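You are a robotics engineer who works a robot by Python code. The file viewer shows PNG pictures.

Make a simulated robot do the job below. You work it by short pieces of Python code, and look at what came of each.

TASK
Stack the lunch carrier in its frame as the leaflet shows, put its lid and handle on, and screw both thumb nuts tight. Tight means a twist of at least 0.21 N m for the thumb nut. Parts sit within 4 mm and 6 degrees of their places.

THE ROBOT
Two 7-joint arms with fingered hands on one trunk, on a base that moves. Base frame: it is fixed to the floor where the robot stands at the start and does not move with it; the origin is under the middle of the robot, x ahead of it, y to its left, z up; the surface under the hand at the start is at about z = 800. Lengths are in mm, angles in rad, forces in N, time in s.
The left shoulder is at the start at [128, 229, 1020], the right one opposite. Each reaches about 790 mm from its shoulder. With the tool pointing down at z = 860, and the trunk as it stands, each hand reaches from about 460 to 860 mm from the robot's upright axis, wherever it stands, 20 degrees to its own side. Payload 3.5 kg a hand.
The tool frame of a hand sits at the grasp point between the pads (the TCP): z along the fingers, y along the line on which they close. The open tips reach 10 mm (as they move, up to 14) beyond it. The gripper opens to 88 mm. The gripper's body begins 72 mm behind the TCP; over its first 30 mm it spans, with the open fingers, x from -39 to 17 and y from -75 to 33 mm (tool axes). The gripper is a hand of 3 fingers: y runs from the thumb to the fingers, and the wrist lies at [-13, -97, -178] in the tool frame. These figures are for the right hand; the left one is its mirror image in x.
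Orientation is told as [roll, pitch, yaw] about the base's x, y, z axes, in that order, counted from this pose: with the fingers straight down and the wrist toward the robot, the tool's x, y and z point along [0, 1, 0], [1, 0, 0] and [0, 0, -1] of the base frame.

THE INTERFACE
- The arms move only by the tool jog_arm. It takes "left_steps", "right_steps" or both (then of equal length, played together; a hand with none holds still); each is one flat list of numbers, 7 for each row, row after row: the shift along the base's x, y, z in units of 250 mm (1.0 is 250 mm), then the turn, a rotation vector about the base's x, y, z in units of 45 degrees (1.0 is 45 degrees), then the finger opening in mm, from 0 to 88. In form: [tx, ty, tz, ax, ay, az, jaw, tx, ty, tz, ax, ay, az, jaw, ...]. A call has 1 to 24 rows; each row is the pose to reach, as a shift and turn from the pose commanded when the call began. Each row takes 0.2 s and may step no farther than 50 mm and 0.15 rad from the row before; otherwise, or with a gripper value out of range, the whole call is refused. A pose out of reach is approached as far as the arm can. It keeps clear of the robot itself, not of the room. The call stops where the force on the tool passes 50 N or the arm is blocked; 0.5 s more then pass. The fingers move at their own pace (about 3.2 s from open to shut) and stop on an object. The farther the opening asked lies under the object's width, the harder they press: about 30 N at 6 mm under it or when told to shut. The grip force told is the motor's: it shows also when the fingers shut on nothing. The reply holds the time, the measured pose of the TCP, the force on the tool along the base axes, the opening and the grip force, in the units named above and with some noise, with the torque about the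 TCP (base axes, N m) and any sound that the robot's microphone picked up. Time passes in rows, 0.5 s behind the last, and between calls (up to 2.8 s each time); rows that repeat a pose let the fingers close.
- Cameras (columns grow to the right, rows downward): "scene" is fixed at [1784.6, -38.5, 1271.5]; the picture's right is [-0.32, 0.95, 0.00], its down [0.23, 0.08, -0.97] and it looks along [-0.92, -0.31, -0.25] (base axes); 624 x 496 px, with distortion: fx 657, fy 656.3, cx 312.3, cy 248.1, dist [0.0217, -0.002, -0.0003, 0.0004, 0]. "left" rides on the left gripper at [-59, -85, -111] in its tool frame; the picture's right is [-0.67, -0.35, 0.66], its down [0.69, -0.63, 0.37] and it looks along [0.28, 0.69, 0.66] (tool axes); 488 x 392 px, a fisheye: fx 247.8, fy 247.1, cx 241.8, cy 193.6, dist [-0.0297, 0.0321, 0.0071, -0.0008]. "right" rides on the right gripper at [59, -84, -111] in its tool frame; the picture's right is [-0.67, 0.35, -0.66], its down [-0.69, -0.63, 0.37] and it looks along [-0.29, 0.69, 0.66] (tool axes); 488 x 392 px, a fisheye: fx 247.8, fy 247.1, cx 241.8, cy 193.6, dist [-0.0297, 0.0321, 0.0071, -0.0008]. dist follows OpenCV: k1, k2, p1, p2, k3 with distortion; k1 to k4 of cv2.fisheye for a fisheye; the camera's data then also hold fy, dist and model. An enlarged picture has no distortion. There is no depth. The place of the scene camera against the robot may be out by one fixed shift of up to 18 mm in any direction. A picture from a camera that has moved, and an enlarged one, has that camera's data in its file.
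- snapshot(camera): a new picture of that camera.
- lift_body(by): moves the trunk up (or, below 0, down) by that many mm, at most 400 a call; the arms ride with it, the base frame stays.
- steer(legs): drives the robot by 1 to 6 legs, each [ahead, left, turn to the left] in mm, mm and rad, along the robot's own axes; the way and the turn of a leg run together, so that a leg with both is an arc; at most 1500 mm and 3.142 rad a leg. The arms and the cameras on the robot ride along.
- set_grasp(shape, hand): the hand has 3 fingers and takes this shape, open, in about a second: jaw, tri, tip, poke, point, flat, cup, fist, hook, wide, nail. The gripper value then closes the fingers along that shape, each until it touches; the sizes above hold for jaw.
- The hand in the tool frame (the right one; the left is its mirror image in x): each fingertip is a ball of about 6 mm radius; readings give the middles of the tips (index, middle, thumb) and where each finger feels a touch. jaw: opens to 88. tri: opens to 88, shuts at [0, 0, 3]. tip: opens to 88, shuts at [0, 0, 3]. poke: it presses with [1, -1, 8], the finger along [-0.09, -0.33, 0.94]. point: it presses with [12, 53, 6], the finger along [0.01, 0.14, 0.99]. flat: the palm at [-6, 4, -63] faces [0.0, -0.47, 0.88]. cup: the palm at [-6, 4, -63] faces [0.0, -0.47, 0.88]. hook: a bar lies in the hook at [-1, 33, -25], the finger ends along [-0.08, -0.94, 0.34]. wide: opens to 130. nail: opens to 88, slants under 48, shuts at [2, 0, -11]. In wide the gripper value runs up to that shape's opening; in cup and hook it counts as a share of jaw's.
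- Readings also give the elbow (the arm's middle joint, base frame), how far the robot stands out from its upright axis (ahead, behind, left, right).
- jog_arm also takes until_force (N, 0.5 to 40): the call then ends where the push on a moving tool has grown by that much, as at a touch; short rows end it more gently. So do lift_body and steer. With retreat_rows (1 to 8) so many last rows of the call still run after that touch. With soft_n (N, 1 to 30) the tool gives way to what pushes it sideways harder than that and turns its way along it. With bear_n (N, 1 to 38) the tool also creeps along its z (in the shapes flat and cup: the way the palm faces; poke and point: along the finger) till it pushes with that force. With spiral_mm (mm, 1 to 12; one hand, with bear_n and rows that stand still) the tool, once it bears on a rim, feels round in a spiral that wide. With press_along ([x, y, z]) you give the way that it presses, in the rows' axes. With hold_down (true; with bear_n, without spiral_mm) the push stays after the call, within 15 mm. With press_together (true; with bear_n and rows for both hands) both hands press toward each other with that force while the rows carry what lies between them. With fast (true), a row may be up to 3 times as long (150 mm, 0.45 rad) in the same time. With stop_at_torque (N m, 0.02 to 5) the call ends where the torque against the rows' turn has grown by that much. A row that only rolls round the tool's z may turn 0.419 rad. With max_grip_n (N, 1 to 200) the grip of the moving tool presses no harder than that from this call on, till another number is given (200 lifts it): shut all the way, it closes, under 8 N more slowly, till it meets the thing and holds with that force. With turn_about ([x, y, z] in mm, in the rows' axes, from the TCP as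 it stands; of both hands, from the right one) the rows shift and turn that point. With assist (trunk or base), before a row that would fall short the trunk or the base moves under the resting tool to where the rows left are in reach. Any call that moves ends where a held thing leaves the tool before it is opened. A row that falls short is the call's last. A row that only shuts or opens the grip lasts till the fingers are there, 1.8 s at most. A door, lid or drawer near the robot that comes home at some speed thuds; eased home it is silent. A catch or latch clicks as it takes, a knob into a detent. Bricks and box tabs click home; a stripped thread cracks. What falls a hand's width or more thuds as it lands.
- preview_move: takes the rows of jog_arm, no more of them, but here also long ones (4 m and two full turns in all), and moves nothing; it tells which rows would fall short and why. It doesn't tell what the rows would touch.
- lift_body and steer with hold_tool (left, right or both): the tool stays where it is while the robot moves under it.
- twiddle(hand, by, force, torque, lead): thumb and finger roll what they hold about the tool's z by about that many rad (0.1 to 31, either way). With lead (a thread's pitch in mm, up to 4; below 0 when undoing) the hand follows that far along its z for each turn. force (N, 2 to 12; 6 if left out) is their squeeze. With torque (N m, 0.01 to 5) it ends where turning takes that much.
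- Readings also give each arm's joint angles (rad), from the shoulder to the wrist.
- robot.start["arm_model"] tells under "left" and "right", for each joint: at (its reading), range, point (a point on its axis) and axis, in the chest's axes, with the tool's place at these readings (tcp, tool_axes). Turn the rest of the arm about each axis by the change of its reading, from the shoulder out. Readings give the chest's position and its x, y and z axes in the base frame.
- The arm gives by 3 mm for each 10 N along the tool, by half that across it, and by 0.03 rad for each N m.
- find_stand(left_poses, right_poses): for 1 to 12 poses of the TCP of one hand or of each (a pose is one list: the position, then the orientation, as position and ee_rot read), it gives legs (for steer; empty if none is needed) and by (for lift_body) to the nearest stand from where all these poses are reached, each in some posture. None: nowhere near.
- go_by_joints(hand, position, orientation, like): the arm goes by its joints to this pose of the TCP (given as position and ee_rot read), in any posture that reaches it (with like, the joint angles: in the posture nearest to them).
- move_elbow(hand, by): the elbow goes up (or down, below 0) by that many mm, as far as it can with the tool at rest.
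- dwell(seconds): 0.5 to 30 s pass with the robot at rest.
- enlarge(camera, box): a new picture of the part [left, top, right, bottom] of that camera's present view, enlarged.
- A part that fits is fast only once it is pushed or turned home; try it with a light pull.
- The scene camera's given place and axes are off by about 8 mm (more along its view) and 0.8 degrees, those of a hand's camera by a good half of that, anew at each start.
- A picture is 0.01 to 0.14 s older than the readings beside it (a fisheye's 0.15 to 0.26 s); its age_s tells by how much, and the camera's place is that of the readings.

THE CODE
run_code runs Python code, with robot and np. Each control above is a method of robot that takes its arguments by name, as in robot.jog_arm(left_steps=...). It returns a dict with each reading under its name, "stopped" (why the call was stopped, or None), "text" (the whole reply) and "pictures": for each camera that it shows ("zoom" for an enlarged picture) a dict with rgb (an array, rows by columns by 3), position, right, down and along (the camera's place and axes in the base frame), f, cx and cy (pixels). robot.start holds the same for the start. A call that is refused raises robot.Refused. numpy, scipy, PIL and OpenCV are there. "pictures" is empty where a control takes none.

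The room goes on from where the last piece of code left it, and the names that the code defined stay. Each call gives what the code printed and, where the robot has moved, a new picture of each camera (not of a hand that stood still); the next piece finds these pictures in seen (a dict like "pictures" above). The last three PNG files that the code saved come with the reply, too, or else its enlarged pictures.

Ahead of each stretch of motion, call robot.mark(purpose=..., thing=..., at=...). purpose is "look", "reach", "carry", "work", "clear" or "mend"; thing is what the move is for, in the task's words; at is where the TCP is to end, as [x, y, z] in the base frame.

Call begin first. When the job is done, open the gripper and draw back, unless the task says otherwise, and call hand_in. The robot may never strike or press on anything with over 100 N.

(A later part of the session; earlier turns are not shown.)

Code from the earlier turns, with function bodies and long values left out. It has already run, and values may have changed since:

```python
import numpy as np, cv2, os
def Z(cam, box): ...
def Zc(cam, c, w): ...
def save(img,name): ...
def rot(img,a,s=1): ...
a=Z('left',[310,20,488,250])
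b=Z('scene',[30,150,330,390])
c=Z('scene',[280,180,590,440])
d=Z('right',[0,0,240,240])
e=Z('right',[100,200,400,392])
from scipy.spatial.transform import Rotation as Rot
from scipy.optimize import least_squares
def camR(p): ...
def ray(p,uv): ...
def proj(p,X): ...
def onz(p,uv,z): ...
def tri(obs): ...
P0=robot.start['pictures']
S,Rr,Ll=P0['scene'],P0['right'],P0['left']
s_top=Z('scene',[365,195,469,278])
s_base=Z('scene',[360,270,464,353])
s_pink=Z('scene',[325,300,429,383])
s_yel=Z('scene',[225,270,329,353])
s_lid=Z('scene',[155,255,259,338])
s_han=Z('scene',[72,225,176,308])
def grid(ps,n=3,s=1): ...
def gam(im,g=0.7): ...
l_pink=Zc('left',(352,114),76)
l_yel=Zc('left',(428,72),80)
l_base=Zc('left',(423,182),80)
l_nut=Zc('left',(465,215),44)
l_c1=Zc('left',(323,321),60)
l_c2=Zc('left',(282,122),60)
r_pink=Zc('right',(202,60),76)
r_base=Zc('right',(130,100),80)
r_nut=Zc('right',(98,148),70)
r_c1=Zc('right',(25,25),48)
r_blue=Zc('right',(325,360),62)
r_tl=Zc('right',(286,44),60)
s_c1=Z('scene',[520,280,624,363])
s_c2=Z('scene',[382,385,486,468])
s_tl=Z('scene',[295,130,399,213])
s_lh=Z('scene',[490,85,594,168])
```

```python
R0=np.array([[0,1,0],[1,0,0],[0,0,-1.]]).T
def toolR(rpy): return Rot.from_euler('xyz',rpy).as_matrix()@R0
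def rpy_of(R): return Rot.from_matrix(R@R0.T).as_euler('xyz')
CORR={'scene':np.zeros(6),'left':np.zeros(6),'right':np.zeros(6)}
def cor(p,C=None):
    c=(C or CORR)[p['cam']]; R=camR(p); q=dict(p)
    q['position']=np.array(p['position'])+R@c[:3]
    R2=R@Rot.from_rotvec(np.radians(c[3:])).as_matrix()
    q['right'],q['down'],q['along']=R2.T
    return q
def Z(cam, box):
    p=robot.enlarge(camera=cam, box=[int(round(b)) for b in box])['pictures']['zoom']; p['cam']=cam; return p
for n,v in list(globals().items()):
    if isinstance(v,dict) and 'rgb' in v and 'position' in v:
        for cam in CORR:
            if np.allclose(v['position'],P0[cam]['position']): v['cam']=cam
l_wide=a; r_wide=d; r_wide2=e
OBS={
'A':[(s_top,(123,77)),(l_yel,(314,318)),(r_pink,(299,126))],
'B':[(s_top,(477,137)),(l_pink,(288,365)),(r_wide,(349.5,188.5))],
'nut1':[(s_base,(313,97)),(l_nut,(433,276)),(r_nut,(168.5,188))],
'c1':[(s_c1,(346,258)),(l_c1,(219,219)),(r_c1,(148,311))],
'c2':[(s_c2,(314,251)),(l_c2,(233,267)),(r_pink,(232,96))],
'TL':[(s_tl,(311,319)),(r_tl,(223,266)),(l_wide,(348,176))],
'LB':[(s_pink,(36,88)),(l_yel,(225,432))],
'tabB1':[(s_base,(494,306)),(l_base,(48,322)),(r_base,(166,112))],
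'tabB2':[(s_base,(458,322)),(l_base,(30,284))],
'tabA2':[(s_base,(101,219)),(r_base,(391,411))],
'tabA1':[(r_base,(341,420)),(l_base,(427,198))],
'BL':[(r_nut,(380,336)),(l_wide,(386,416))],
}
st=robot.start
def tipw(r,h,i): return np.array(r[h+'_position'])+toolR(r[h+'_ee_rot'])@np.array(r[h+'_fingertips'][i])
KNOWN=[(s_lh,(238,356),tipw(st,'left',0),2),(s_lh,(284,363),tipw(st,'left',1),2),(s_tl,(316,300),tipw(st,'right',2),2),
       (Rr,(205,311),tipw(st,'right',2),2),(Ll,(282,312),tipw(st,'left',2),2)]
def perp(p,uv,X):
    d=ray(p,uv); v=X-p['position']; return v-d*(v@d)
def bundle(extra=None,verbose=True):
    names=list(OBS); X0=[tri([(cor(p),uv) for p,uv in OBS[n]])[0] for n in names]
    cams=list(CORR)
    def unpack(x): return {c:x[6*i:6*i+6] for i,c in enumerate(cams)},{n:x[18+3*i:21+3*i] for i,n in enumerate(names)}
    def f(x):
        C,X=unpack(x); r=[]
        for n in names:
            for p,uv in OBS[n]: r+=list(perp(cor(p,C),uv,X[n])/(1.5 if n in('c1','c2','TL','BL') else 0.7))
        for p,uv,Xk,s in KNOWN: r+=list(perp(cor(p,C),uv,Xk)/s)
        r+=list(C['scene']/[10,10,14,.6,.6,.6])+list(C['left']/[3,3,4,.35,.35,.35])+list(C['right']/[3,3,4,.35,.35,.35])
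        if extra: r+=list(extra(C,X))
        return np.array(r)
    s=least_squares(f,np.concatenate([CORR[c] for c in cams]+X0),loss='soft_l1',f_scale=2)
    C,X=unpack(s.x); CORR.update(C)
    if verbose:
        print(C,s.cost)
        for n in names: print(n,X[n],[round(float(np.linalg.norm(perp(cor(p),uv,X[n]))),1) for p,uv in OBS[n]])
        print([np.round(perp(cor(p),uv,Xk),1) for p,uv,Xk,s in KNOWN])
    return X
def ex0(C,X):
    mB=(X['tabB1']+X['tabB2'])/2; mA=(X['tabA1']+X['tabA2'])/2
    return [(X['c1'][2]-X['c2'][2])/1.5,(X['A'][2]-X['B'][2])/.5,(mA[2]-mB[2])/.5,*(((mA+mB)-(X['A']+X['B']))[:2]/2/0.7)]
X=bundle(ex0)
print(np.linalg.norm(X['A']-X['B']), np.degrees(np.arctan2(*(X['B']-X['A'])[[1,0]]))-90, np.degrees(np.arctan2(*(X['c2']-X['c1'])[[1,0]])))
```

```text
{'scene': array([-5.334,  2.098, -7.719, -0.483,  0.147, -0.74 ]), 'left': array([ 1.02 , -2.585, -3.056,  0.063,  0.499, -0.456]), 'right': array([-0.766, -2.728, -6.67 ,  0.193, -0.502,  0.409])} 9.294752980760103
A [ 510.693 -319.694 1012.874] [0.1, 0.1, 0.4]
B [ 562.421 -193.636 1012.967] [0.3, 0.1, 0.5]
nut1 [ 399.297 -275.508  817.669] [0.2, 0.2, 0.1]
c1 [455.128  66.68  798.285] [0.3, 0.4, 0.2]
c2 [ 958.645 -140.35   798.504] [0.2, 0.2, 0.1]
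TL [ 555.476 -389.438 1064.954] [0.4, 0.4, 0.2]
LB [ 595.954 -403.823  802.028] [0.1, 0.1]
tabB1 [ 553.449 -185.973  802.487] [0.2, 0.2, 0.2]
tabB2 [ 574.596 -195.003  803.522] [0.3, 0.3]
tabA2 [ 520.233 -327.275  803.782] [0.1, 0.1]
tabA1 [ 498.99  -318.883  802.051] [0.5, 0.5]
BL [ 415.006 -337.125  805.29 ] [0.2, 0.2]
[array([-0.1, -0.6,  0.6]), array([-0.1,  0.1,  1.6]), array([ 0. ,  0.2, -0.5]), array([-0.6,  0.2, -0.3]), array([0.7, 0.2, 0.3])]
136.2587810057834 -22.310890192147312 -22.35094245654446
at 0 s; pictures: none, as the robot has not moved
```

```python
def fitcirc(obs,x0,fixr=None,fixz=None):
    def f(x):
        r=[]
        for p,uvs in obs:
            Q=onz(cor(p),uvs,x[2] if fixz is None else fixz); r+=list(np.hypot(*(Q[:,:2]-x[:2]).T)-(x[3] if fixr is None else fixr))
        return np.array(r+[1e-4*(x[2]-x0[2]),1e-4*(x[3]-x0[3])])
    s=least_squares(f,x0); return s.x,np.round(s.fun[:-2],1)
def T(*obs): return tri([(cor(p),uv) for p,uv in obs])
print('pink',fitcirc([(s_pink,[(98,160),(310,85),(523,172),(310,241),(200,96),(420,98)]),(l_pink,[(60,290),(255,119),(338,180),(132,346)])],[727,-281,855,57]))
print('yellow',fitcirc([(s_yel,[(114,176),(305,116),(496,178),(305,238)]),(l_yel,[(76,291),(270,164),(328,195),(127,318)])],[643,-502,855,57]))
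# ear of pink
for n,o in [('out far',[(s_pink,(407,295)),(l_pink,(46,266))]),('out near',[(s_pink,(487,282)),(l_pink,(38,303))])]:
    print(n,T(*o))
ze=T((s_pink,(407,295)),(l_pink,(46,266)))[0][2]
q=onz(cor(s_pink),[(400,279),(458,269),(474,281),(413,291)],ze); print(q, [np.linalg.norm(q[i]-q[(i+1)%4]) for i in range(4)])
q=onz(cor(l_pink),[(359,184),(379,178),(376,217),(355,223)],ze); print(q, [np.linalg.norm(q[i]-q[(i+1)%4]) for i in range(4)])
def height(p,uv,xy):
    p=cor(p); d=ray(p,uv); t=((np.array(xy[:2])-p['position'][:2])@d[:2])/(d[:2]@d[:2]); return p['position']+t*d
print('ear bottom',height(s_pink,(407,322),T((s_pink,(407,295)),(l_pink,(46,266)))[0]))
print('shoulder',height(s_top,(475,187),X['B']),height(s_top,(121,124),X['A']))
print('stud dia',np.linalg.norm(height(s_top,(466,160),X['B'])-height(s_top,(487,160),X['B'])))
print('nut dia',np.linalg.norm(height(s_base,(276,97),X['nut1'])-height(s_base,(351,98),X['nut1'])),np.linalg.norm(height(s_base,(287,143),X['nut1'])-height(s_base,(337,143),X['nut1'])),height(s_base,(313,126),X['nut1']),height(s_base,(312,146),X['nut1']))
print('lid',fitcirc([(s_lid,[(140,266),(483,252),(310,313),(240,211),(400,205)])],[552,-704,807,55],fixz=807))
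print('blue',fitcirc([(r_blue,[(217,300),(268,140),(372,380),(240,440)]),(s_han,[(460,66),(600,33),(590,96)])],[228,-980,855,57]))
h1,h2=onz(cor(s_han),[(249,253),(385,333)],803.5); print(h1,h2,np.linalg.norm(h1-h2))
s_blue=Z('scene',[120,205,224,288]); r_nut2=Zc('right',(252,378),28)
save(np.hstack([s_blue['rgb'][:488],gam(r_wide2['rgb'])]),'a.png')
r_l3=Zc('right',(345,290),70); r_l5=Zc('right',(250,240),70); r_f=Z('right',[180,130,400,350])
save(np.hstack([rot(r_l3['rgb'],62),rot(r_l5['rgb'],62),r_f['rgb']]),'b.png')
```

```text
pink (array([ 765.326, -269.869,  857.931,   60.073]), array([ 1.2,  0.3, -0.8, -0. , -2.7,  2.2, -0.1,  0.1,  0.1, -0.3]))
yellow (array([ 694.339, -483.728,  857.369,   60.018]), array([ 0.7, -1.4,  0.5, -1.5,  0.9,  0. ,  0.8,  0. ]))
out far (array([ 827.851, -228.422,  847.998]), [0.3, 0.3])
out near (array([ 812.022, -210.654,  848.37 ]), [0.4, 0.4])
[[ 817.72  -232.844  847.998]
 [ 805.433 -219.456  847.998]
 [ 811.989 -213.764  847.998]
 [ 824.428 -227.85   847.998]] [np.float64(18.171144126017786), np.float64(8.682341892162448), np.float64(18.791739114660412), np.float64(8.363261466447463)]
[[ 724.832 -322.197  847.998]
 [ 719.762 -327.387  847.998]
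 [ 705.716 -312.796  847.998]
 [ 710.934 -307.354  847.998]] [np.float64(7.255606102967234), np.float64(20.25364349775087), np.float64(7.538672070388494), np.float64(20.333330105333737)]
ear bottom [ 827.848 -228.407  840.349]
shoulder [ 562.404 -193.502  996.751] [ 510.685 -319.657  996.772]
stud dia 6.515443405253345
nut dia 27.669122052349206 18.507667232479083 [ 399.228 -275.101  806.327] [ 399.223 -275.067  798.449]
lid (array([ 604.078, -677.648,  807.   ,   60.675]), array([ 0.5, -0.7,  0.1, -1.2,  1.3]))
blue (array([ 322.298, -924.114,  857.422,   60.745]), array([ 0.1,  1. ,  0.5,  1.3,  1. , -1.9, -2.1]))
[  473.593 -1004.681   803.5  ] [ 546.672 -891.383  803.5  ] 134.82166797074768
at 0 s; pictures: a.png, b.png
```

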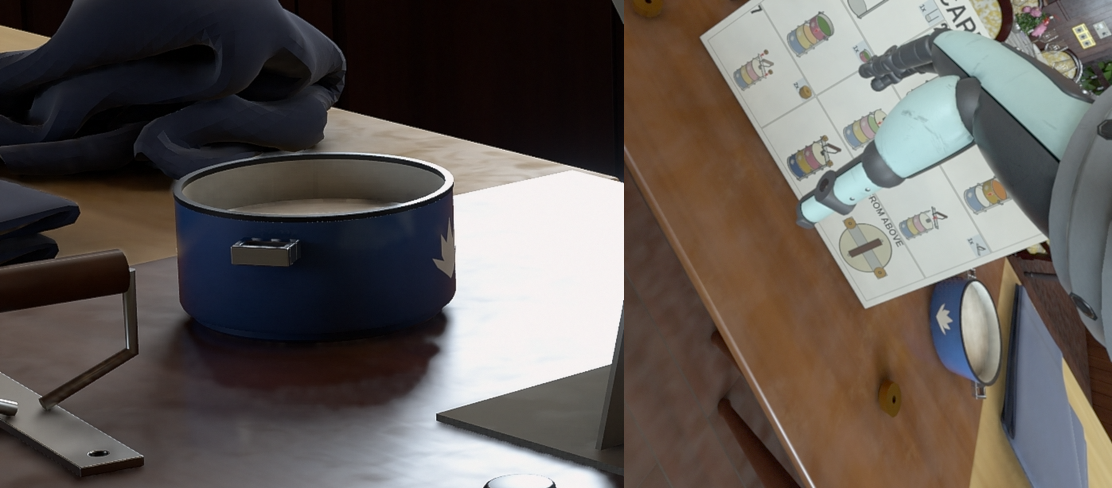

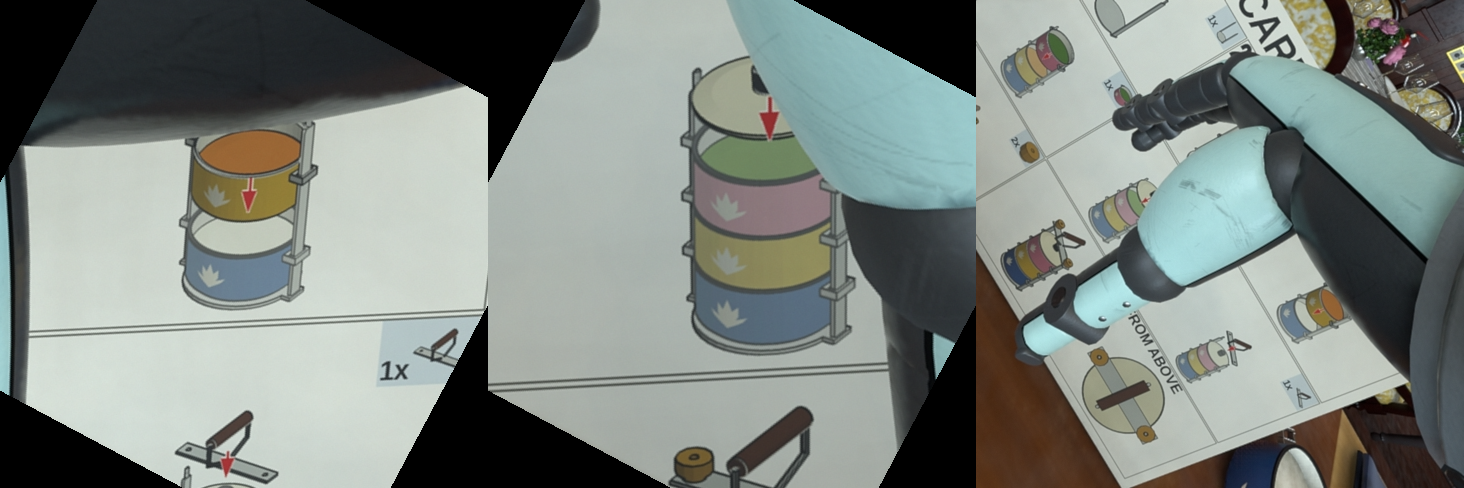

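```python
TH=np.radians(-22.33); U=np.array([np.cos(TH),np.sin(TH),0]); V=np.array([-np.sin(TH),np.cos(TH),0]); EZ=np.array([0,0,1.])
def uv(X): X=np.array(X,float); return np.stack([X@U,X@V,X[...,2]],-1)
def W(u,v,z): return u*U+v*V+z*EZ
for n in X: print(n,uv(X[n]))
print('BR',uv(onz(cor(r_wide2),(242,307),805)),'nut2',onz(cor(r_wide2),(270,398),817.7),uv(onz(cor(r_wide2),(270,398),817.7)))
print('TR',uv(onz(cor(S),(203,164),1065)),'c3',uv(onz(cor(S),(45,272),799)))
s_rob=Z('scene',[400,130,624,496]); s_arm=Z('scene',[310,70,510,230]); s_larm=Z('scene',[480,0,624,160]); l_b=Z('left',[370,300,488,392])
save(gam(grid([s_rob,s_arm,s_larm,l_b],2)),'a.png')
r=robot.preview_move(right_steps=[0,0,100/250,0,0,0,88, 19/250,-452/250,-60/250,0,0,-75/45,88, 19/250,-452/250,-190/250,0,0,-75/45,88]); print(r)
print(robot.find_stand(right_poses=[[322,-924,835,0,0,np.radians(-75)],[322,-924,1100,0,0,np.radians(-75)]]))
print(robot.find_stand(left_poses=[[694,-484,835,0,0,np.radians(-42)],[536,-257,1080,0,0,TH]]))
print(robot.find_stand(right_poses=[[510,-948,860,0,0,np.radians(-123)]]))
```

```text
A [ 593.861 -101.688 1012.874]
B [ 593.816   34.571 1012.967]
nut1 [ 474.031 -103.139  817.669]
c1 [395.664 234.602 798.285]
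c2 [940.082 234.403 798.504]
TL [ 661.785 -149.187 1064.954]
LB [ 704.693 -147.113  802.028]
tabB1 [582.605  38.251 802.487]
tabB2 [605.597  37.932 803.522]
tabA2 [ 605.566 -105.075  803.782]
tabA1 [ 582.727 -105.383  802.051]
BL [ 511.972 -154.167  805.29 ]
BR [ 529.312 -573.679  805.   ] nut2 [ 208.939 -799.023  817.7  ] [ 496.852 -659.721  817.7  ]
TR [ 681.361 -562.814 1065.   ] c3 [ 946.529 -846.09   799.   ]
{'stopped': None, 'text': 'right hand would fall short: row 2, 3 (row 2: the arm is stretched; short by 66.0 mm and 0.192 rad; no clear posture reaches the last pose from here; it does with the base 0.0 mm ahead and -100.0 to the left; it does with the tool turned by [-0.506, -0.14, 0.0] rad about the base axes; with assist the robot looks for a place from which the rows are in reach)\nright fingertips at the last pose, as now bent (base frame): [[339.0, -969.0, 834.0], [325.0, -973.0, 833.0], [308.0, -874.0, 835.0]]', 'right hand would fall short': 'row 2, 3 (row 2: the arm is stretched; short by 66.0 mm and 0.192 rad; no clear posture reaches the last pose from here; it does with the base 0.0 mm ahead and -100.0 to the left; it does with the tool turned by [-0.506, -0.14, 0.0] rad about the base axes; with assist the robot looks for a place from which the rows are in reach)', 'right fingertips at the last pose, as now bent (base frame)': [[339.0, -969.0, 834.0], [325.0, -973.0, 833.0], [308.0, -874.0, 835.0]], 'pictures': {}}
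{'stopped': None, 'text': 'legs: [[75.0, -225.0, 0.0]]\nby: 0.0', 'legs': [[75.0, -225.0, 0.0]], 'by': 0.0, 'pictures': {}}
{'stopped': None, 'text': 'legs: [[150.0, -375.0, 0.0]]\nby: 0.0', 'legs': [[150.0, -375.0, 0.0]], 'by': 0.0, 'pictures': {}}
{'stopped': None, 'text': 'legs: [[150.0, -300.0, 0.0]]\nby: 0.0', 'legs': [[150.0, -300.0, 0.0]], 'by': 0.0, 'pictures': {}}
at 0 s; pictures: scene, a.png
```

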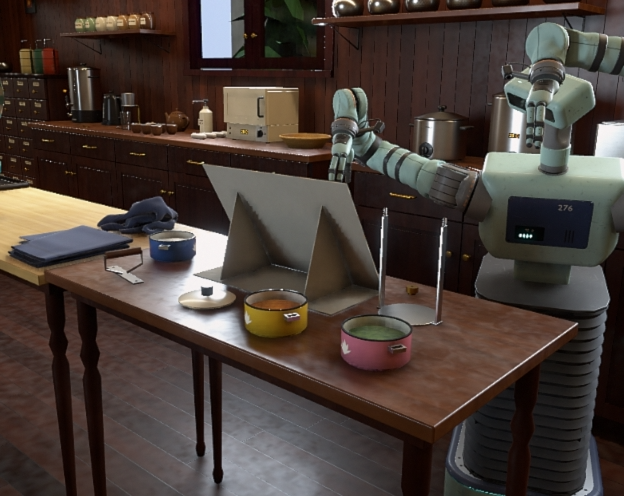

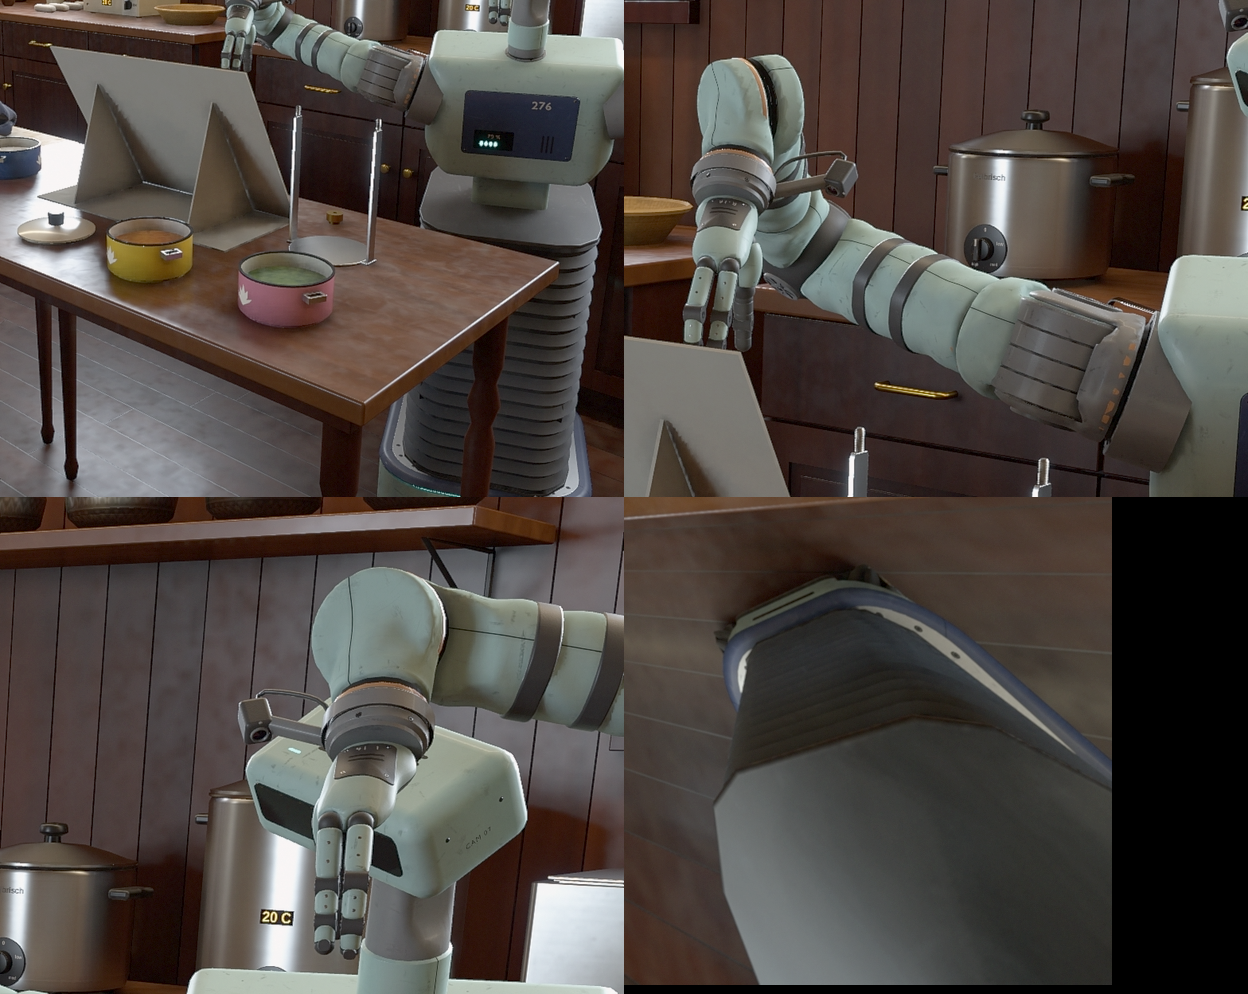

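```python
for z in (680,700,720,740):
    print(z,onz(cor(s_c1),[(100,158),(310,182),(441,180),(520,152),(535,113)],z)[:,:2].round().tolist(), onz(cor(l_b),[(90,306),(111,275),(286,220),(361,228)],z)[:,:2].round().tolist())
for z in (200,250): print(z,onz(cor(l_b),[(110,135),(215,85),(270,95)],z)[:,:2].round().tolist(), onz(cor(S),[(445,480),(490,494),(600,490)],z)[:,:2].round().tolist())
AM=robot.start['arm_model']
def chest(r): 
    R=np.array(r['chest axes']).T; u,s,vt=np.linalg.svd(R); return np.array(r['chest position']),u@vt
def rodr(a,t):
    K=np.array([[0,-a[2],a[1]],[a[2],0,-a[0]],[-a[1],a[0],0]]); return np.eye(3)+np.sin(t)*K+(1-np.cos(t))*K@K
AMn={h:dict(at=np.array(m['at']),P=np.array(m['point']),A=np.array(m['axis'])/np.linalg.norm(m['axis'],axis=1)[:,None],tcp=np.array(m['tcp']),R=Rot.from_matrix(np.array(m['tool_axes']).T).as_matrix(),rng=np.array(m['range'])) for h,m in AM.items()}
def fk(h,q,ch):
    m=AMn[h]; R=ch[1].copy(); t=ch[0].copy(); P=[];A=[]
    for i in range(7):
        P.append(R@m['P'][i]+t); A.append(R@m['A'][i])
        Ri=rodr(m['A'][i],q[i]-m['at'][i]); t=t+R@(m['P'][i]-Ri@m['P'][i]); R=R@Ri
    return R@m['tcp']+t,R@m['R'],np.array(P),np.array(A)
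for h in ('left','right'):
    p,R,P,A=fk(h,st[h+'_joint angles'],chest(st)); print(p,rpy_of(R)); print(P); print((P-p)@R, A[-2:]@R)
def ik(h,q,ch,p,R,it=60):
    q=np.array(q,float); rg=AMn[h]['rng']
    for k in range(it):
        pc,Rc,P,A=fk(h,q,ch); e=np.r_[(p-pc)/300,Rot.from_matrix(R@Rc.T).as_rotvec()]
        if np.linalg.norm(e)<3e-4: break
        J=np.vstack([np.cross(A,pc-P).T/300,A.T])
        for _ in range(2):
            dq=J.T@np.linalg.solve(J@J.T+1e-3*np.eye(6),e)
            bad=((q<=rg[:,0]+.031)&(dq<0))|((q>=rg[:,1]-.031)&(dq>0))
            if not bad.any(): break
            J[:,bad]=0
        dq*=min(1,.3/max(np.abs(dq).max(),1e-9)); q=np.clip(q+dq,rg[:,0]+.03,rg[:,1]-.03)
    return q,np.linalg.norm(e)
def chest_at(x,y,hd,dz=0):
    c,R=chest(st); Rz=Rot.from_euler('z',hd).as_matrix(); return Rz@c+[x,y,dz],Rz@R
def postures(h,ch,p,R,n=60,seed=0):
    g=np.random.default_rng(seed); rg=AMn[h]['rng']; out=[]
    for i in range(n):
        q,e=ik(h,g.uniform(rg[:,0],rg[:,1]),ch,np.array(p,float),R)
        if e<1e-3: out.append(q)
    return out
b=W(100,-100,0); ch=chest_at(b[0],b[1],TH,200)
for h in ('left','right'):
    qs=postures(h,ch,W(594,-34,900),toolR([0,0,TH]))
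    for q in sorted(qs,key=lambda q:(q[5]>0,q[0]))[::2]: print(h,q.round(2),uv(fk(h,q,ch)[2][3]).round())
```

```text
680 [[28.0, -5.0], [27.0, 83.0], [4.0, 138.0], [-49.0, 174.0], [-110.0, 186.0]] [[191.0, 146.0], [205.0, 105.0], [206.0, -74.0], [192.0, -117.0]]
700 [[88.0, -6.0], [87.0, 79.0], [64.0, 132.0], [13.0, 167.0], [-46.0, 178.0]] [[197.0, 137.0], [211.0, 98.0], [212.0, -76.0], [198.0, -117.0]]
720 [[147.0, -7.0], [147.0, 75.0], [125.0, 126.0], [76.0, 160.0], [18.0, 170.0]] [[204.0, 128.0], [217.0, 91.0], [218.0, -77.0], [205.0, -117.0]]
740 [[207.0, -8.0], [207.0, 70.0], [185.0, 120.0], [138.0, 152.0], [83.0, 163.0]] [[210.0, 119.0], [223.0, 83.0], [224.0, -78.0], [211.0, -117.0]]
200 [[227.0, 115.0], [231.0, -120.0], [193.0, -177.0]] [[173.0, -195.0], [194.0, -75.0], [73.0, 202.0]]
250 [[234.0, 104.0], [238.0, -120.0], [202.0, -174.0]] [[249.0, -188.0], [269.0, -73.0], [153.0, 190.0]]
[ 460.347  -48.336 1156.388] [-0.002 -0.001 -0.   ]
[[ 108.664  173.321  986.329]
 [ 126.847  229.266 1019.294]
 [ 179.443  240.215 1091.926]
 [ 304.611  237.093 1263.866]
 [ 334.524  154.353 1301.886]
 [ 363.244  -35.284 1334.082]
 [ 396.472  -35.375 1290.215]]
[[ 221.858 -351.946  169.252]
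 [ 277.742 -333.754  136.189]
 [ 288.563 -281.091   63.587]
 [ 285.139 -155.751 -108.223]
 [ 202.333 -125.764 -146.041]
 [  12.643  -96.932 -177.817]
 [  12.657  -63.747 -133.916]] [[ 0.359 -0.93   0.075]
 [ 0.    -0.602 -0.799]]
[ 299.381 -469.601 1026.143] [-0.002 -0.001  0.002]
[[ 108.649 -172.679  986.277]
 [  95.458 -236.804 1002.332]
 [  45.727 -310.83  1016.42 ]
 [ -49.891 -494.117 1066.866]
 [  29.041 -507.629 1119.712]
 [ 202.364 -482.018 1203.838]
 [ 235.506 -482.035 1159.942]]
[[ 297.327 -190.272   39.027]
 [ 233.191 -203.555   23.097]
 [ 159.218 -253.396    9.12 ]
 [ -24.018 -349.272  -41.027]
 [ -37.777 -270.308  -93.763]
 [ -12.64   -96.857 -177.767]
 [ -12.618  -63.76  -133.838]] [[-0.701  0.707  0.093]
 [ 0.     0.602  0.799]]
left [ 0.49 -0.37 -0.2   2.11  0.14 -1.99  0.73] [263.  13. 914.]
left [ 0.49 -0.35 -0.21  2.11  0.15 -2.    0.75] [265.  18. 913.]
left [ 0.58 -0.07 -0.35  2.12  0.46 -2.19  1.14] [303.  91. 899.]
left [ 0.68  0.16 -0.48  2.12  0.7  -2.29  1.47] [341. 150. 908.]
left [ 1.12  0.69 -1.    2.15  1.12 -2.12  2.11] [ 453.  258. 1027.]
left [ 1.94  0.8  -1.89  2.15  1.14 -1.5   2.52] [ 523.  220. 1232.]
left [ 2.1   0.73 -2.07  2.15  1.11 -1.36  2.6 ] [ 525.  191. 1269.]
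left [ 2.22  0.65 -2.21  2.14  1.08 -1.23  2.69] [ 522.  162. 1298.]
left [ 0.5  -0.33 -0.22  2.11  1.98  2.02  2.58] [268.  24. 910.]
left [ 0.65  0.1  -0.45  2.12  2.15  2.27  2.89] [331. 136. 904.]
left [ 0.97  0.57 -0.82  2.14  2.61  2.23 -2.76] [423. 239. 982.]
left [ 2.09  0.73 -2.06  2.15 -2.8   1.36 -1.31] [ 525.  192. 1268.]
left [ 2.2   0.67 -2.17  2.15 -2.75  1.26 -1.18] [ 523.  169. 1292.]
right [ 0.67 -0.37 -0.47  1.77  0.09 -2.03  1.18] [ 302. -198.  931.]
right [ 0.68 -0.36 -0.48  1.77  0.11 -2.04  1.2 ] [ 305. -200.  930.]
right [ 0.7  -0.33 -0.5   1.78  0.15 -2.07  1.24] [ 310. -206.  929.]
right [ 0.79 -0.19 -0.59  1.78  0.37 -2.19  1.46] [ 343. -237.  928.]
right [ 1.04  0.1  -0.84  1.79  0.86 -2.33  1.96] [ 424. -299.  962.]
right [ 2.09  0.36 -1.89  1.81  1.37 -1.46  2.57] [ 531. -280. 1242.]
right [ 2.32  0.24 -2.13  1.8   1.39 -1.16  2.64] [ 506. -232. 1297.]
right [ 0.69 -0.35 -0.49  1.77  1.89  2.06  2.97] [ 307. -203.  930.]
right [ 0.69 -0.35 -0.49  1.77  1.89  2.06  2.97] [ 307. -203.  930.]
right [ 1.01  0.07 -0.81  1.79  2.23  2.33 -2.95] [ 414. -293.  955.]
right [ 2.05  0.37 -1.85  1.81 -2.65  1.5  -1.45] [ 533. -286. 1233.]
right [ 2.28  0.27 -2.08  1.8  -2.43  1.22 -1.19] [ 513. -243. 1287.]
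right [ 2.73 -0.17 -2.53  1.78 -2.03  0.48 -0.56] [ 406. -117. 1341.]
at 0 s; pictures: none, as the robot has not moved
```

```python
from scipy.spatial import cKDTree
def TR(yawdeg,pitch=0,roll=0): return toolR([np.radians(roll),np.radians(pitch),TH+np.radians(yawdeg)])
leaf=np.array([W(512+s*150+15*t,-149-t*428,803+s*263) for s in np.linspace(0,1,30) for t in np.linspace(0,1,44)])
posts=np.array([W(594,v,z) for v in(-101.7,34.5) for z in np.arange(800,1014,7)])
KL=cKDTree(leaf); KP=cKDTree(posts)
def spheres(h,q,ch):
    p,R,P,A=fk(h,q,ch); sx=1 if h=='right' else -1
    def t(x,y,z): return p+R@[sx*x,y,z]
    caps=[(P[1],P[3],50),(P[3],P[4],48),(P[4],P[5],44),(P[5],P[5],56),(P[6],t(-12,-45,-109),40),(t(-8,-30,-90),t(-3,10,-78),26),(t(59,-90,-117),t(59,-90,-117),20),(t(0,-40,-80),t(0,-71,-11),11),(t(-2,20,-75),t(-2,71,-11),14)]
    C=[];r=[]
    for a,b,rr in caps:
        for s in np.linspace(0,1,max(1,int(np.linalg.norm(a-b)/12))): C.append(a+(b-a)*s); r.append(rr)
    return np.array(C),np.array(r)
def clear(h,q,ch):
    C,r=spheres(h,q,ch); return round((KL.query(C)[0]-r).min()),round((KP.query(C)[0]-r).min())
def stand(u,v,hd,dz): b=W(u,v,0); return chest_at(b[0],b[1],TH+np.radians(hd),dz)
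def sim(h,q,ch,wps,verbose=True):
    p,R,_,_=fk(h,q,ch)
    for (pw,Rw) in wps:
        rv=Rot.from_matrix(Rw@R.T).as_rotvec(); n=int(max(np.linalg.norm(pw-p)/20,np.linalg.norm(rv)/.08,1)); cl=[];em=0
        for s in np.linspace(0,1,n+1)[1:]:
            q,e=ik(h,q,ch,p+(pw-p)*s,Rot.from_rotvec(rv*s).as_matrix()@R,30); cl.append(clear(h,q,ch)); em=max(em,e)
        p,R=pw,Rw
        if verbose: print(h,uv(pw).round(),'q',q.round(2),'elb',uv(fk(h,q,ch)[2][3]).round(),'clear',np.min(cl,0),'err %.3f'%em)
    return q
qL=np.array(st['left_joint angles']); qR=np.array(st['right_joint angles'])
for dz in (180,):
    chA=stand(100,-130,0,dz)
    q=sim('right',qR,chA,[(W(649,-732,1100),TR(-53)),(W(649,-732,830),TR(-53)),(W(649,-732,1140),TR(-53)),(W(594,-34,1140),TR(0)),(W(594,-34,835),TR(0)),(W(594,-34,1100),TR(0)),(W(450,-400,1150),TR(0))])
    q=sim('left',qL,chA,[(W(600,230,1130),TR(-45))])
    chB=stand(105,-130,-35,dz); print(uv(fk('left',q,chB)[0]))
    q=sim('left',q,chB,[(W(826,-184,1110),TR(-20)),(W(826,-184,830),TR(-20)),(W(826,-184,1130),TR(-20)),(W(594,-34,1100),TR(0)),(W(594,-34,890),TR(0)),(W(594,-34,1060),TR(0)),(W(810,41,1000),TR(-25)),(W(810,41,830),TR(-25)),(W(810,41,1060),TR(-25)),(W(594,-34,1060),TR(0)),(W(594,-34,1130),TR(0))])
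    chC=stand(105,-260,-45,dz); print(uv(fk('left',q,chC)[0]))
    q=sim('left',q,chC,[(W(816,-397,1110),TR(-70)),(W(816,-397,822),TR(-70)),(W(816,-397,1130),TR(-70)),(W(594,-34,1130),TR(-20)),(W(594,-34,990),TR(-20))])
```

```text
right [ 649. -732. 1100.] q [-1.12  2.01  1.46  1.35  1.74 -1.44  1.46] elb [ 294. -640. 1267.] clear [118 459] err 0.000
right [ 649. -732.  830.] q [-1.12  2.54  0.3   1.28  1.33 -0.32  2.04] elb [ 412. -571. 1237.] clear [ 28 453] err 0.039
right [ 649. -732. 1140.] q [-0.    2.24  0.1   1.34  2.07 -1.21  1.31] elb [ 300. -604. 1335.] clear [ 28 445] err 0.000
right [ 594.  -34. 1140.] q [-0.49  2.54  1.4   1.97  1.86 -1.42  2.22] elb [ 377. -525. 1361.] clear [ 72 210] err 0.874
right [594. -34. 835.] q [-1.12  2.54  1.22  2.38  0.82 -1.02  2.34] elb [ 423. -553. 1252.] clear [-11  94] err 1.056
right [ 594.  -34. 1100.] q [-0.5   2.54  1.28  2.19  1.71 -1.13  2.07] elb [ 381. -527. 1357.] clear [-11 103] err 0.927
right [ 450. -400. 1150.] q [-0.48  1.79  1.57  2.48  2.34 -1.83  1.66] elb [ 235. -657. 1259.] clear [ 73 166] err 0.575
left [ 600.  230. 1130.] q [ 1.88  1.96 -1.35  1.9   2.52 -1.25 -0.11] elb [ 267.  390. 1273.] clear [216 181] err 0.000
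[ 721.061 -121.893 1129.998]
left [ 826. -184. 1110.] q [ 1.93  1.6  -1.4   1.74  1.76 -1.42  1.33] elb [ 608.  116. 1268.] clear [ 91 168] err 0.000
left [ 826. -184.  830.] q [ 1.42  1.34 -1.56  1.64  0.98 -0.86  1.65] elb [ 636.   81. 1160.] clear [22 89] err 0.000
left [ 826. -184. 1130.] q [ 1.98  1.59 -1.4   1.72  1.8  -1.46  1.32] elb [ 607.  114. 1273.] clear [22 94] err 0.000
left [ 594.  -34. 1100.] q [ 1.08  2.54 -0.56  2.48  2.12 -1.25  1.67] elb [ 402.  202. 1379.] clear [ 63 103] err 0.166
left [594. -34. 890.] q [-0.64  2.42  0.12  2.48  0.69 -1.18  2.97] elb [ 586.   82. 1305.] clear [63 19] err 0.566
left [ 594.  -34. 1060.] q [-1.12  1.69  1.66  2.48  1.89 -1.76  2.03] elb [ 488.  246. 1267.] clear [74 24] err 0.183
left [ 810.   41. 1000.] q [-1.05  1.7   1.13  1.77  1.75 -0.79  0.59] elb [ 495.  247. 1249.] clear [112  38] err 0.110
left [810.  41. 830.] q [-1.12  2.16  0.47  1.59 -0.46 -0.14  2.75] elb [ 578.  154. 1246.] clear [160  90] err 0.000
left [ 810.   41. 1060.] q [ 0.35  2.49 -0.73  1.81 -0.34  0.36  2.56] elb [ 487.  139. 1389.] clear [160  90] err 0.000
left [ 594.  -34. 1060.] q [ 0.83  2.54 -0.53  2.48  1.92 -1.04  1.72] elb [ 426.  175. 1396.] clear [103  41] err 0.313
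left [ 594.  -34. 1130.] q [ 1.24  2.54 -0.56  2.48  2.24 -1.39  1.68] elb [ 390.  218. 1365.] clear [109 117] err 0.187
[ 625.326 -260.106 1148.092]
left [ 816. -397. 1110.] q [ 1.35  1.66 -0.76  1.55  2.2  -1.33  0.22] elb [ 638.  -68. 1228.] clear [ 64 155] err 0.000
left [ 816. -397.  822.] q [ 0.9   1.36 -0.9   1.44  1.79 -0.64 -0.1 ] elb [ 643.  -84. 1110.] clear [-8 58] err 0.000
left [ 816. -397. 1130.] q [ 1.4   1.65 -0.75  1.53  2.22 -1.4   0.25] elb [ 639.  -72. 1232.] clear [ 2 70] err 0.000
left [ 594.  -34. 1130.] q [ 2.68  2.54 -1.42  2.24  2.83 -2.83  1.81] elb [ 495.   79. 1164.] clear [64 99] err 0.408
left [594. -34. 990.] q [ 2.76  2.54 -1.9   2.48  2.63 -2.83  2.11] elb [ 509.   68. 1146.] clear [ 34 108] err 0.657
at 0 s; pictures: none, as the robot has not moved
```

```python
def swiv(h,q,ch):
    p,R,P,A=fk(h,q,ch); n=P[5]-P[1]; n/=np.linalg.norm(n); dn=-EZ+n*n[2]; dn/=np.linalg.norm(dn)
    out=np.cross(n,dn)*(1 if h=='left' else -1); e=P[3]-P[1]
    return np.degrees(np.arctan2(e@out,e@dn))
def family(h,ch,p,R,q0=(1.6,.8,-1.5,1.8,1.1,-1.6,2.)):
    q,e=ik(h,q0,ch,p,R,100); out=[]
    if e>1e-3: return out
    rg=AMn[h]['rng']
    for sg in (1,-1):
        qq=q.copy(); pn=None
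        for k in range(40):
            pc,Rc,P,A=fk(h,qq,ch); n=np.linalg.svd(np.vstack([np.cross(A,pc-P).T/300,A.T]))[2][-1]
            if pn is None: n=n*sg*np.sign(n[0])
            elif n@pn<0: n=-n
            pn=n; q2,e=ik(h,qq+.15*n,ch,p,R,10)
            if e>1e-3 or np.linalg.norm(q2-qq)<.05: break
            qq=q2; out.append((swiv(h,qq,ch)%360,qq.copy(),np.minimum(qq-rg[:,0],rg[:,1]-qq).min(),clear(h,qq,ch)))
    return sorted(out,key=lambda o:o[0])
def showfam(h,ch,p,R,sw=(60,90,120,150),**k):
    F=family(h,ch,p,R,**k); print(h,uv(p).round(),len(F))
    for s in sw:
        if F:
            o=min(F,key=lambda o:abs(o[0]-s)); print('   sw %.0f'%o[0],o[1].round(2),'m %.2f'%o[2],o[3])
chA=stand(100,-130,0,150)
for p,R in [(W(649,-732,1130),TR(-53)),(W(649,-732,830),TR(-53)),(W(594,-34,1100),TR(0)),(W(594,-34,835),TR(0))]: showfam('right',chA,p,R)
chB=stand(100,-290,-10,150); print(uv(fk('left',qL,chB)[2][1]))
for p,R in [(W(826,-184,830),TR(-20)),(W(826,-184,1100),TR(-20)),(W(810,41,830),TR(-25)),(W(594,-34,1100),TR(0)),(W(594,-34,990),TR(0)),(W(594,-34,890),TR(0))]: showfam('left',chB,p,R)
chC=stand(105,-300,-45,150); print(uv(fk('left',qL,chC)[2][1]))
for p,R in [(W(816,-397,822),TR(-70))]: showfam('left',chC,p,R)
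print(swiv('left',qL,chest(st)),swiv('right',qR,chest(st)))
```

```text
right [ 649. -732. 1130.] 52
   sw 57 [ 0.98  1.48  0.07  1.37  1.62 -2.21  1.54] m 0.65 (131, 421)
   sw 90 [ 1.49  1.82 -0.9   1.41  1.81 -1.73  1.47] m 0.74 (131, 417)
   sw 102 [ 2.93  1.79 -2.54  1.39  1.83 -1.51  1.42] m 0.03 (131, 427)
   sw 102 [ 2.93  1.79 -2.54  1.39  1.83 -1.51  1.42] m 0.03 (131, 427)
right [ 649. -732.  830.] 49
   sw 59 [ 0.47  1.04  0.13  1.42  0.94 -1.53  1.35] m 1.10 (36, 428)
   sw 92 [ 0.53  1.4  -0.37  1.42  1.14 -1.24  1.57] m 1.09 (36, 427)
   sw 120 [ 1.11  1.62 -1.3   1.45  1.22 -0.92  1.74] m 0.94 (36, 420)
   sw 148 [ 1.99  1.5  -2.54  1.43  1.22 -0.57  1.94] m 0.03 (36, 417)
right [ 594.  -34. 1100.] 18
   sw 72 [ 1.91  0.3  -0.86  1.71  2.16 -2.83  2.76] m 0.03 (108, 126)
   sw 91 [ 2.1   0.44 -1.11  1.72  2.   -2.31  2.48] m 0.52 (108, 126)
   sw 122 [ 2.49  0.53 -1.57  1.73  2.   -1.69  2.25] m 0.48 (108, 126)
   sw 149 [ 2.83  0.46 -1.96  1.72  2.13 -1.21  2.05] m 0.14 (108, 126)
right [594. -34. 835.] 31
   sw 59 [ 1.33  0.21 -1.15  1.68  1.07 -2.15  2.23] m 0.61 (49, 32)
   sw 93 [ 1.74  0.31 -1.55  1.69  1.29 -1.81  2.45] m 0.55 (60, 32)
   sw 120 [ 2.06  0.25 -1.88  1.68  1.38 -1.46  2.55] m 0.45 (70, 32)
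   sw 153 [ 2.42  0.05 -2.24  1.67  1.46 -0.97  2.63] m 0.32 (70, 32)
[ 264.732  -86.243 1169.294]
left [ 826. -184.  830.] 50
   sw 61 [ 1.1   0.79 -0.6   1.36  1.1  -1.26  0.78] m 1.16 (34, -8)
   sw 90 [ 1.37  0.99 -1.16  1.37  1.23 -0.95  0.95] m 1.14 (34, 1)
   sw 120 [ 1.77  1.01 -1.85  1.37  1.3  -0.59  1.12] m 0.72 (25, 62)
   sw 150 [ 2.09  0.83 -2.46  1.36  1.21 -0.21  1.44] m 0.11 (10, 75)
left [ 826. -184. 1100.] 53
   sw 63 [ 1.6   0.99 -0.61  1.39  1.66 -1.82  1.01] m 1.05 (96, 89)
   sw 88 [ 1.87  1.17 -1.15  1.4   1.82 -1.45  0.95] m 1.05 (96, 160)
   sw 121 [ 2.41  1.16 -2.03  1.4   2.09 -0.97  0.77] m 0.53 (96, 191)
   sw 145 [ 2.66  0.99 -2.53  1.39  2.47 -0.68  0.48] m 0.03 (96, 191)
left [810.  41. 830.] 48
   sw 62 [ 0.77  1.04 -0.19  1.24  1.52 -1.18  0.05] m 1.21 (179, 41)
   sw 90 [ 0.94  1.29 -0.73  1.26  1.76 -0.84  0.03] m 1.11 (179, 55)
   sw 123 [ 1.52  1.41 -1.71  1.27  2.24 -0.44 -0.25] m 0.62 (179, 66)
   sw 139 [ 1.81  1.35 -2.2   1.26  2.83 -0.3  -0.72] m 0.03 (179, 70)
left [ 594.  -34. 1100.] 22
   sw 84 [ 2.94  2.1  -2.18  2.41  1.93 -1.74  1.56] m 0.03 (111, 126)
   sw 90 [ 2.45  2.07 -1.71  2.42  1.94 -1.62  1.52] m 0.10 (111, 126)
   sw 119 [ 1.    2.34 -0.44  2.37  1.99 -1.08  1.31] m 0.14 (111, 126)
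   sw 133 [ 0.82  2.54 -0.38  2.36  2.04 -0.82  1.17] m 0.03 (111, 126)
left [594. -34. 990.] 4
   sw 131 [ 0.53  2.31 -0.38  2.48  1.32 -0.8   1.71] m 0.04 (103, 62)
   sw 131 [ 0.53  2.31 -0.38  2.48  1.32 -0.8   1.71] m 0.04 (103, 62)
   sw 131 [ 0.53  2.31 -0.38  2.48  1.32 -0.8   1.71] m 0.04 (103, 62)
   sw 146 [ 0.35  2.53 -0.33  2.47  1.15 -0.55  1.85] m 0.04 (103, 62)
left [594. -34. 890.] 46
   sw 59 [ 0.19  0.98  0.15  2.43  1.23 -1.88  1.39] m 0.08 (92, 32)
   sw 91 [ 0.14  1.49 -0.04  2.43  1.13 -1.43  1.63] m 0.09 (92, 32)
   sw 120 [ 2.23  1.84 -2.44  2.46  0.79 -1.05  1.96] m 0.05 (92, 32)
   sw 121 [ 2.32  1.83 -2.54  2.45  0.77 -1.04  1.97] m 0.03 (92, 32)
[ 356.811 -227.579 1169.294]
left [ 816. -397.  822.] 47
   sw 59 [ 0.49  1.    0.05  1.52  1.59 -1.31 -0.04] m 0.99 (-22, -45)
   sw 89 [ 0.58  1.34 -0.4   1.53  1.77 -0.88 -0.09] m 0.99 (-16, 8)
   sw 121 [ 1.28  1.59 -1.48  1.55  2.17 -0.41 -0.39] m 0.69 (16, 99)
   sw 136 [ 1.8   1.54 -2.19  1.54  2.83 -0.25 -0.99] m 0.03 (37, 139)
128.1464921640244 76.78785856575458
at 0 s; pictures: none, as the robot has not moved
```

```python
chA=stand(90,-100,0,150)
F=family('right',chA,W(649,-732,980),TR(-53))
for s in (60,75,90,100):
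    o=min(F,key=lambda o:abs(o[0]-s)); print(o[0],o[1].round(2))
    print([ (uv(fk('right',qR+(o[1]-qR)*t,chA)[0]).round().tolist(),clear('right',qR+(o[1]-qR)*t,chA)[0]) for t in np.linspace(0,1,6)])
o=min(F,key=lambda o:abs(o[0]-90))
q=sim('right',o[1],chA,[(W(649,-732,850),TR(-53)),(W(649,-732,1140),TR(-53)),(W(594,-34,1110),TR(0)),(W(594,-34,855),TR(0)),(W(594,-34,1100),TR(0)),(W(450,-400,1150),TR(0))])
# pot model for overlays
def circ(c,r,n=72,R=np.eye(3)): t=np.linspace(0,2*np.pi,n+1); return np.array(c)+np.c_[r*np.cos(t),r*np.sin(t),0*t]@R.T
def potlines(c,Rp):
    # c: centre of the rim's top; Rp: x along the ears, z up
    L=[circ(c,60,R=Rp),circ(c,56.5,R=Rp),circ(c+Rp@[0,0,-52],60,R=Rp)]
    for s in(1,-1):
        for (a,b,w,z) in[(64,72,9.7,-9.7),(61.5,74.7,12.2,-9.7),(61.5,74.7,12.2,-17.5)]:
            L.append(c+np.array([[s*a,w,z],[s*b,w,z],[s*b,-w,z],[s*a,-w,z],[s*a,w,z]])@Rp.T)
    return L
def over(p,L,s=1,col=(0,255,0),g=.75):
    im=gam(p['rgb'],g); im=cv2.resize(im,None,fx=s,fy=s,interpolation=cv2.INTER_CUBIC) if s!=1 else im.copy()
    for l in L:
        q=(proj(cor(p),l)+.5)*s-.5
        if np.abs(q).max()<2e4: cv2.polylines(im,[np.round(q*16).astype(np.int32)],False,col,1,cv2.LINE_AA,4)
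    return im
Rz=lambda d: Rot.from_euler('z',d,degrees=True).as_matrix()
print(fitcirc([(r_blue,[(217,300),(268,140),(372,380),(240,440)]),(s_blue,[(173,186),(454,177),(313,151),(313,214)])],[322,-924,857,60],fixr=60,fixz=857.7))
L=potlines(np.array([322.3,-924.1,857.7]),Rz(15))
save(grid([over(s_blue,L),over(r_blue,L),over(s_pink,potlines(np.array([765.3,-269.9,857.9]),Rz(42.7))),over(l_yel,potlines(np.array([694.3,-483.7,857.7]),Rz(47)))],2),'a.png')
```

```text
56.555783868008895 [ 0.65  1.25  0.21  1.37  1.24 -1.83  1.33]
[([389.0, -570.0, 1176.0], 234), ([418.0, -645.0, 1134.0], 212), ([463.0, -696.0, 1072.0], 196), ([522.0, -719.0, 1013.0], 184), ([588.0, -727.0, 978.0], 118), ([649.0, -732.0, 980.0], 47)]
77.50667170253614 [ 0.62  1.48 -0.05  1.37  1.4  -1.6   1.39]
[([389.0, -570.0, 1176.0], 234), ([434.0, -625.0, 1123.0], 184), ([493.0, -657.0, 1060.0], 140), ([555.0, -674.0, 1006.0], 128), ([609.0, -694.0, 975.0], 89), ([649.0, -732.0, 980.0], 47)]
89.17753080808858 [ 0.67  1.6  -0.26  1.37  1.48 -1.46  1.41]
[([389.0, -570.0, 1176.0], 234), ([444.0, -613.0, 1116.0], 166), ([510.0, -632.0, 1050.0], 104), ([573.0, -643.0, 996.0], 92), ([622.0, -672.0, 969.0], 66), ([649.0, -732.0, 980.0], 47)]
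100.58620048573499 [ 0.86  1.72 -0.61  1.38  1.55 -1.31  1.42]
[([389.0, -570.0, 1176.0], 234), ([455.0, -598.0, 1105.0], 146), ([530.0, -598.0, 1033.0], 57), ([594.0, -603.0, 980.0], 48), ([637.0, -644.0, 959.0], 37), ([649.0, -732.0, 980.0], 47)]
right [ 649. -732.  850.] q [ 0.59  1.4  -0.35  1.29  1.19 -1.22  1.42] elb [ 301. -622. 1078.] clear [ 28 418] err 0.000
right [ 649. -732. 1140.] q [ 1.17  1.61 -0.29  1.2   1.65 -1.95  1.36] elb [ 331. -615. 1185.] clear [ 28 411] err 0.000
right [ 594.  -34. 1110.] q [ 2.    0.48 -0.98  1.77  2.06 -2.49  2.53] elb [ 524. -319. 1200.] clear [ 46 120] err 0.000
right [594. -34. 855.] q [ 1.4   0.34 -1.17  1.78  1.18 -2.15  2.27] elb [ 490. -332. 1003.] clear [56 32] err 0.000
right [ 594.  -34. 1100.] q [ 1.96  0.46 -0.95  1.79  2.05 -2.54  2.55] elb [ 525. -317. 1185.] clear [60 32] err 0.000
right [ 450. -400. 1150.] q [ 0.6   1.58  0.75  2.46  2.67 -2.38  1.93] elb [ 277. -633. 1160.] clear [ 56 105] err 0.042
(array([ 321.532, -924.541,  857.   ,   60.   ]), array([ 1.6,  2.7,  0.3,  2.1,  2. , -1. ,  0.3, -2. ]))
at 0 s; pictures: a.png
```

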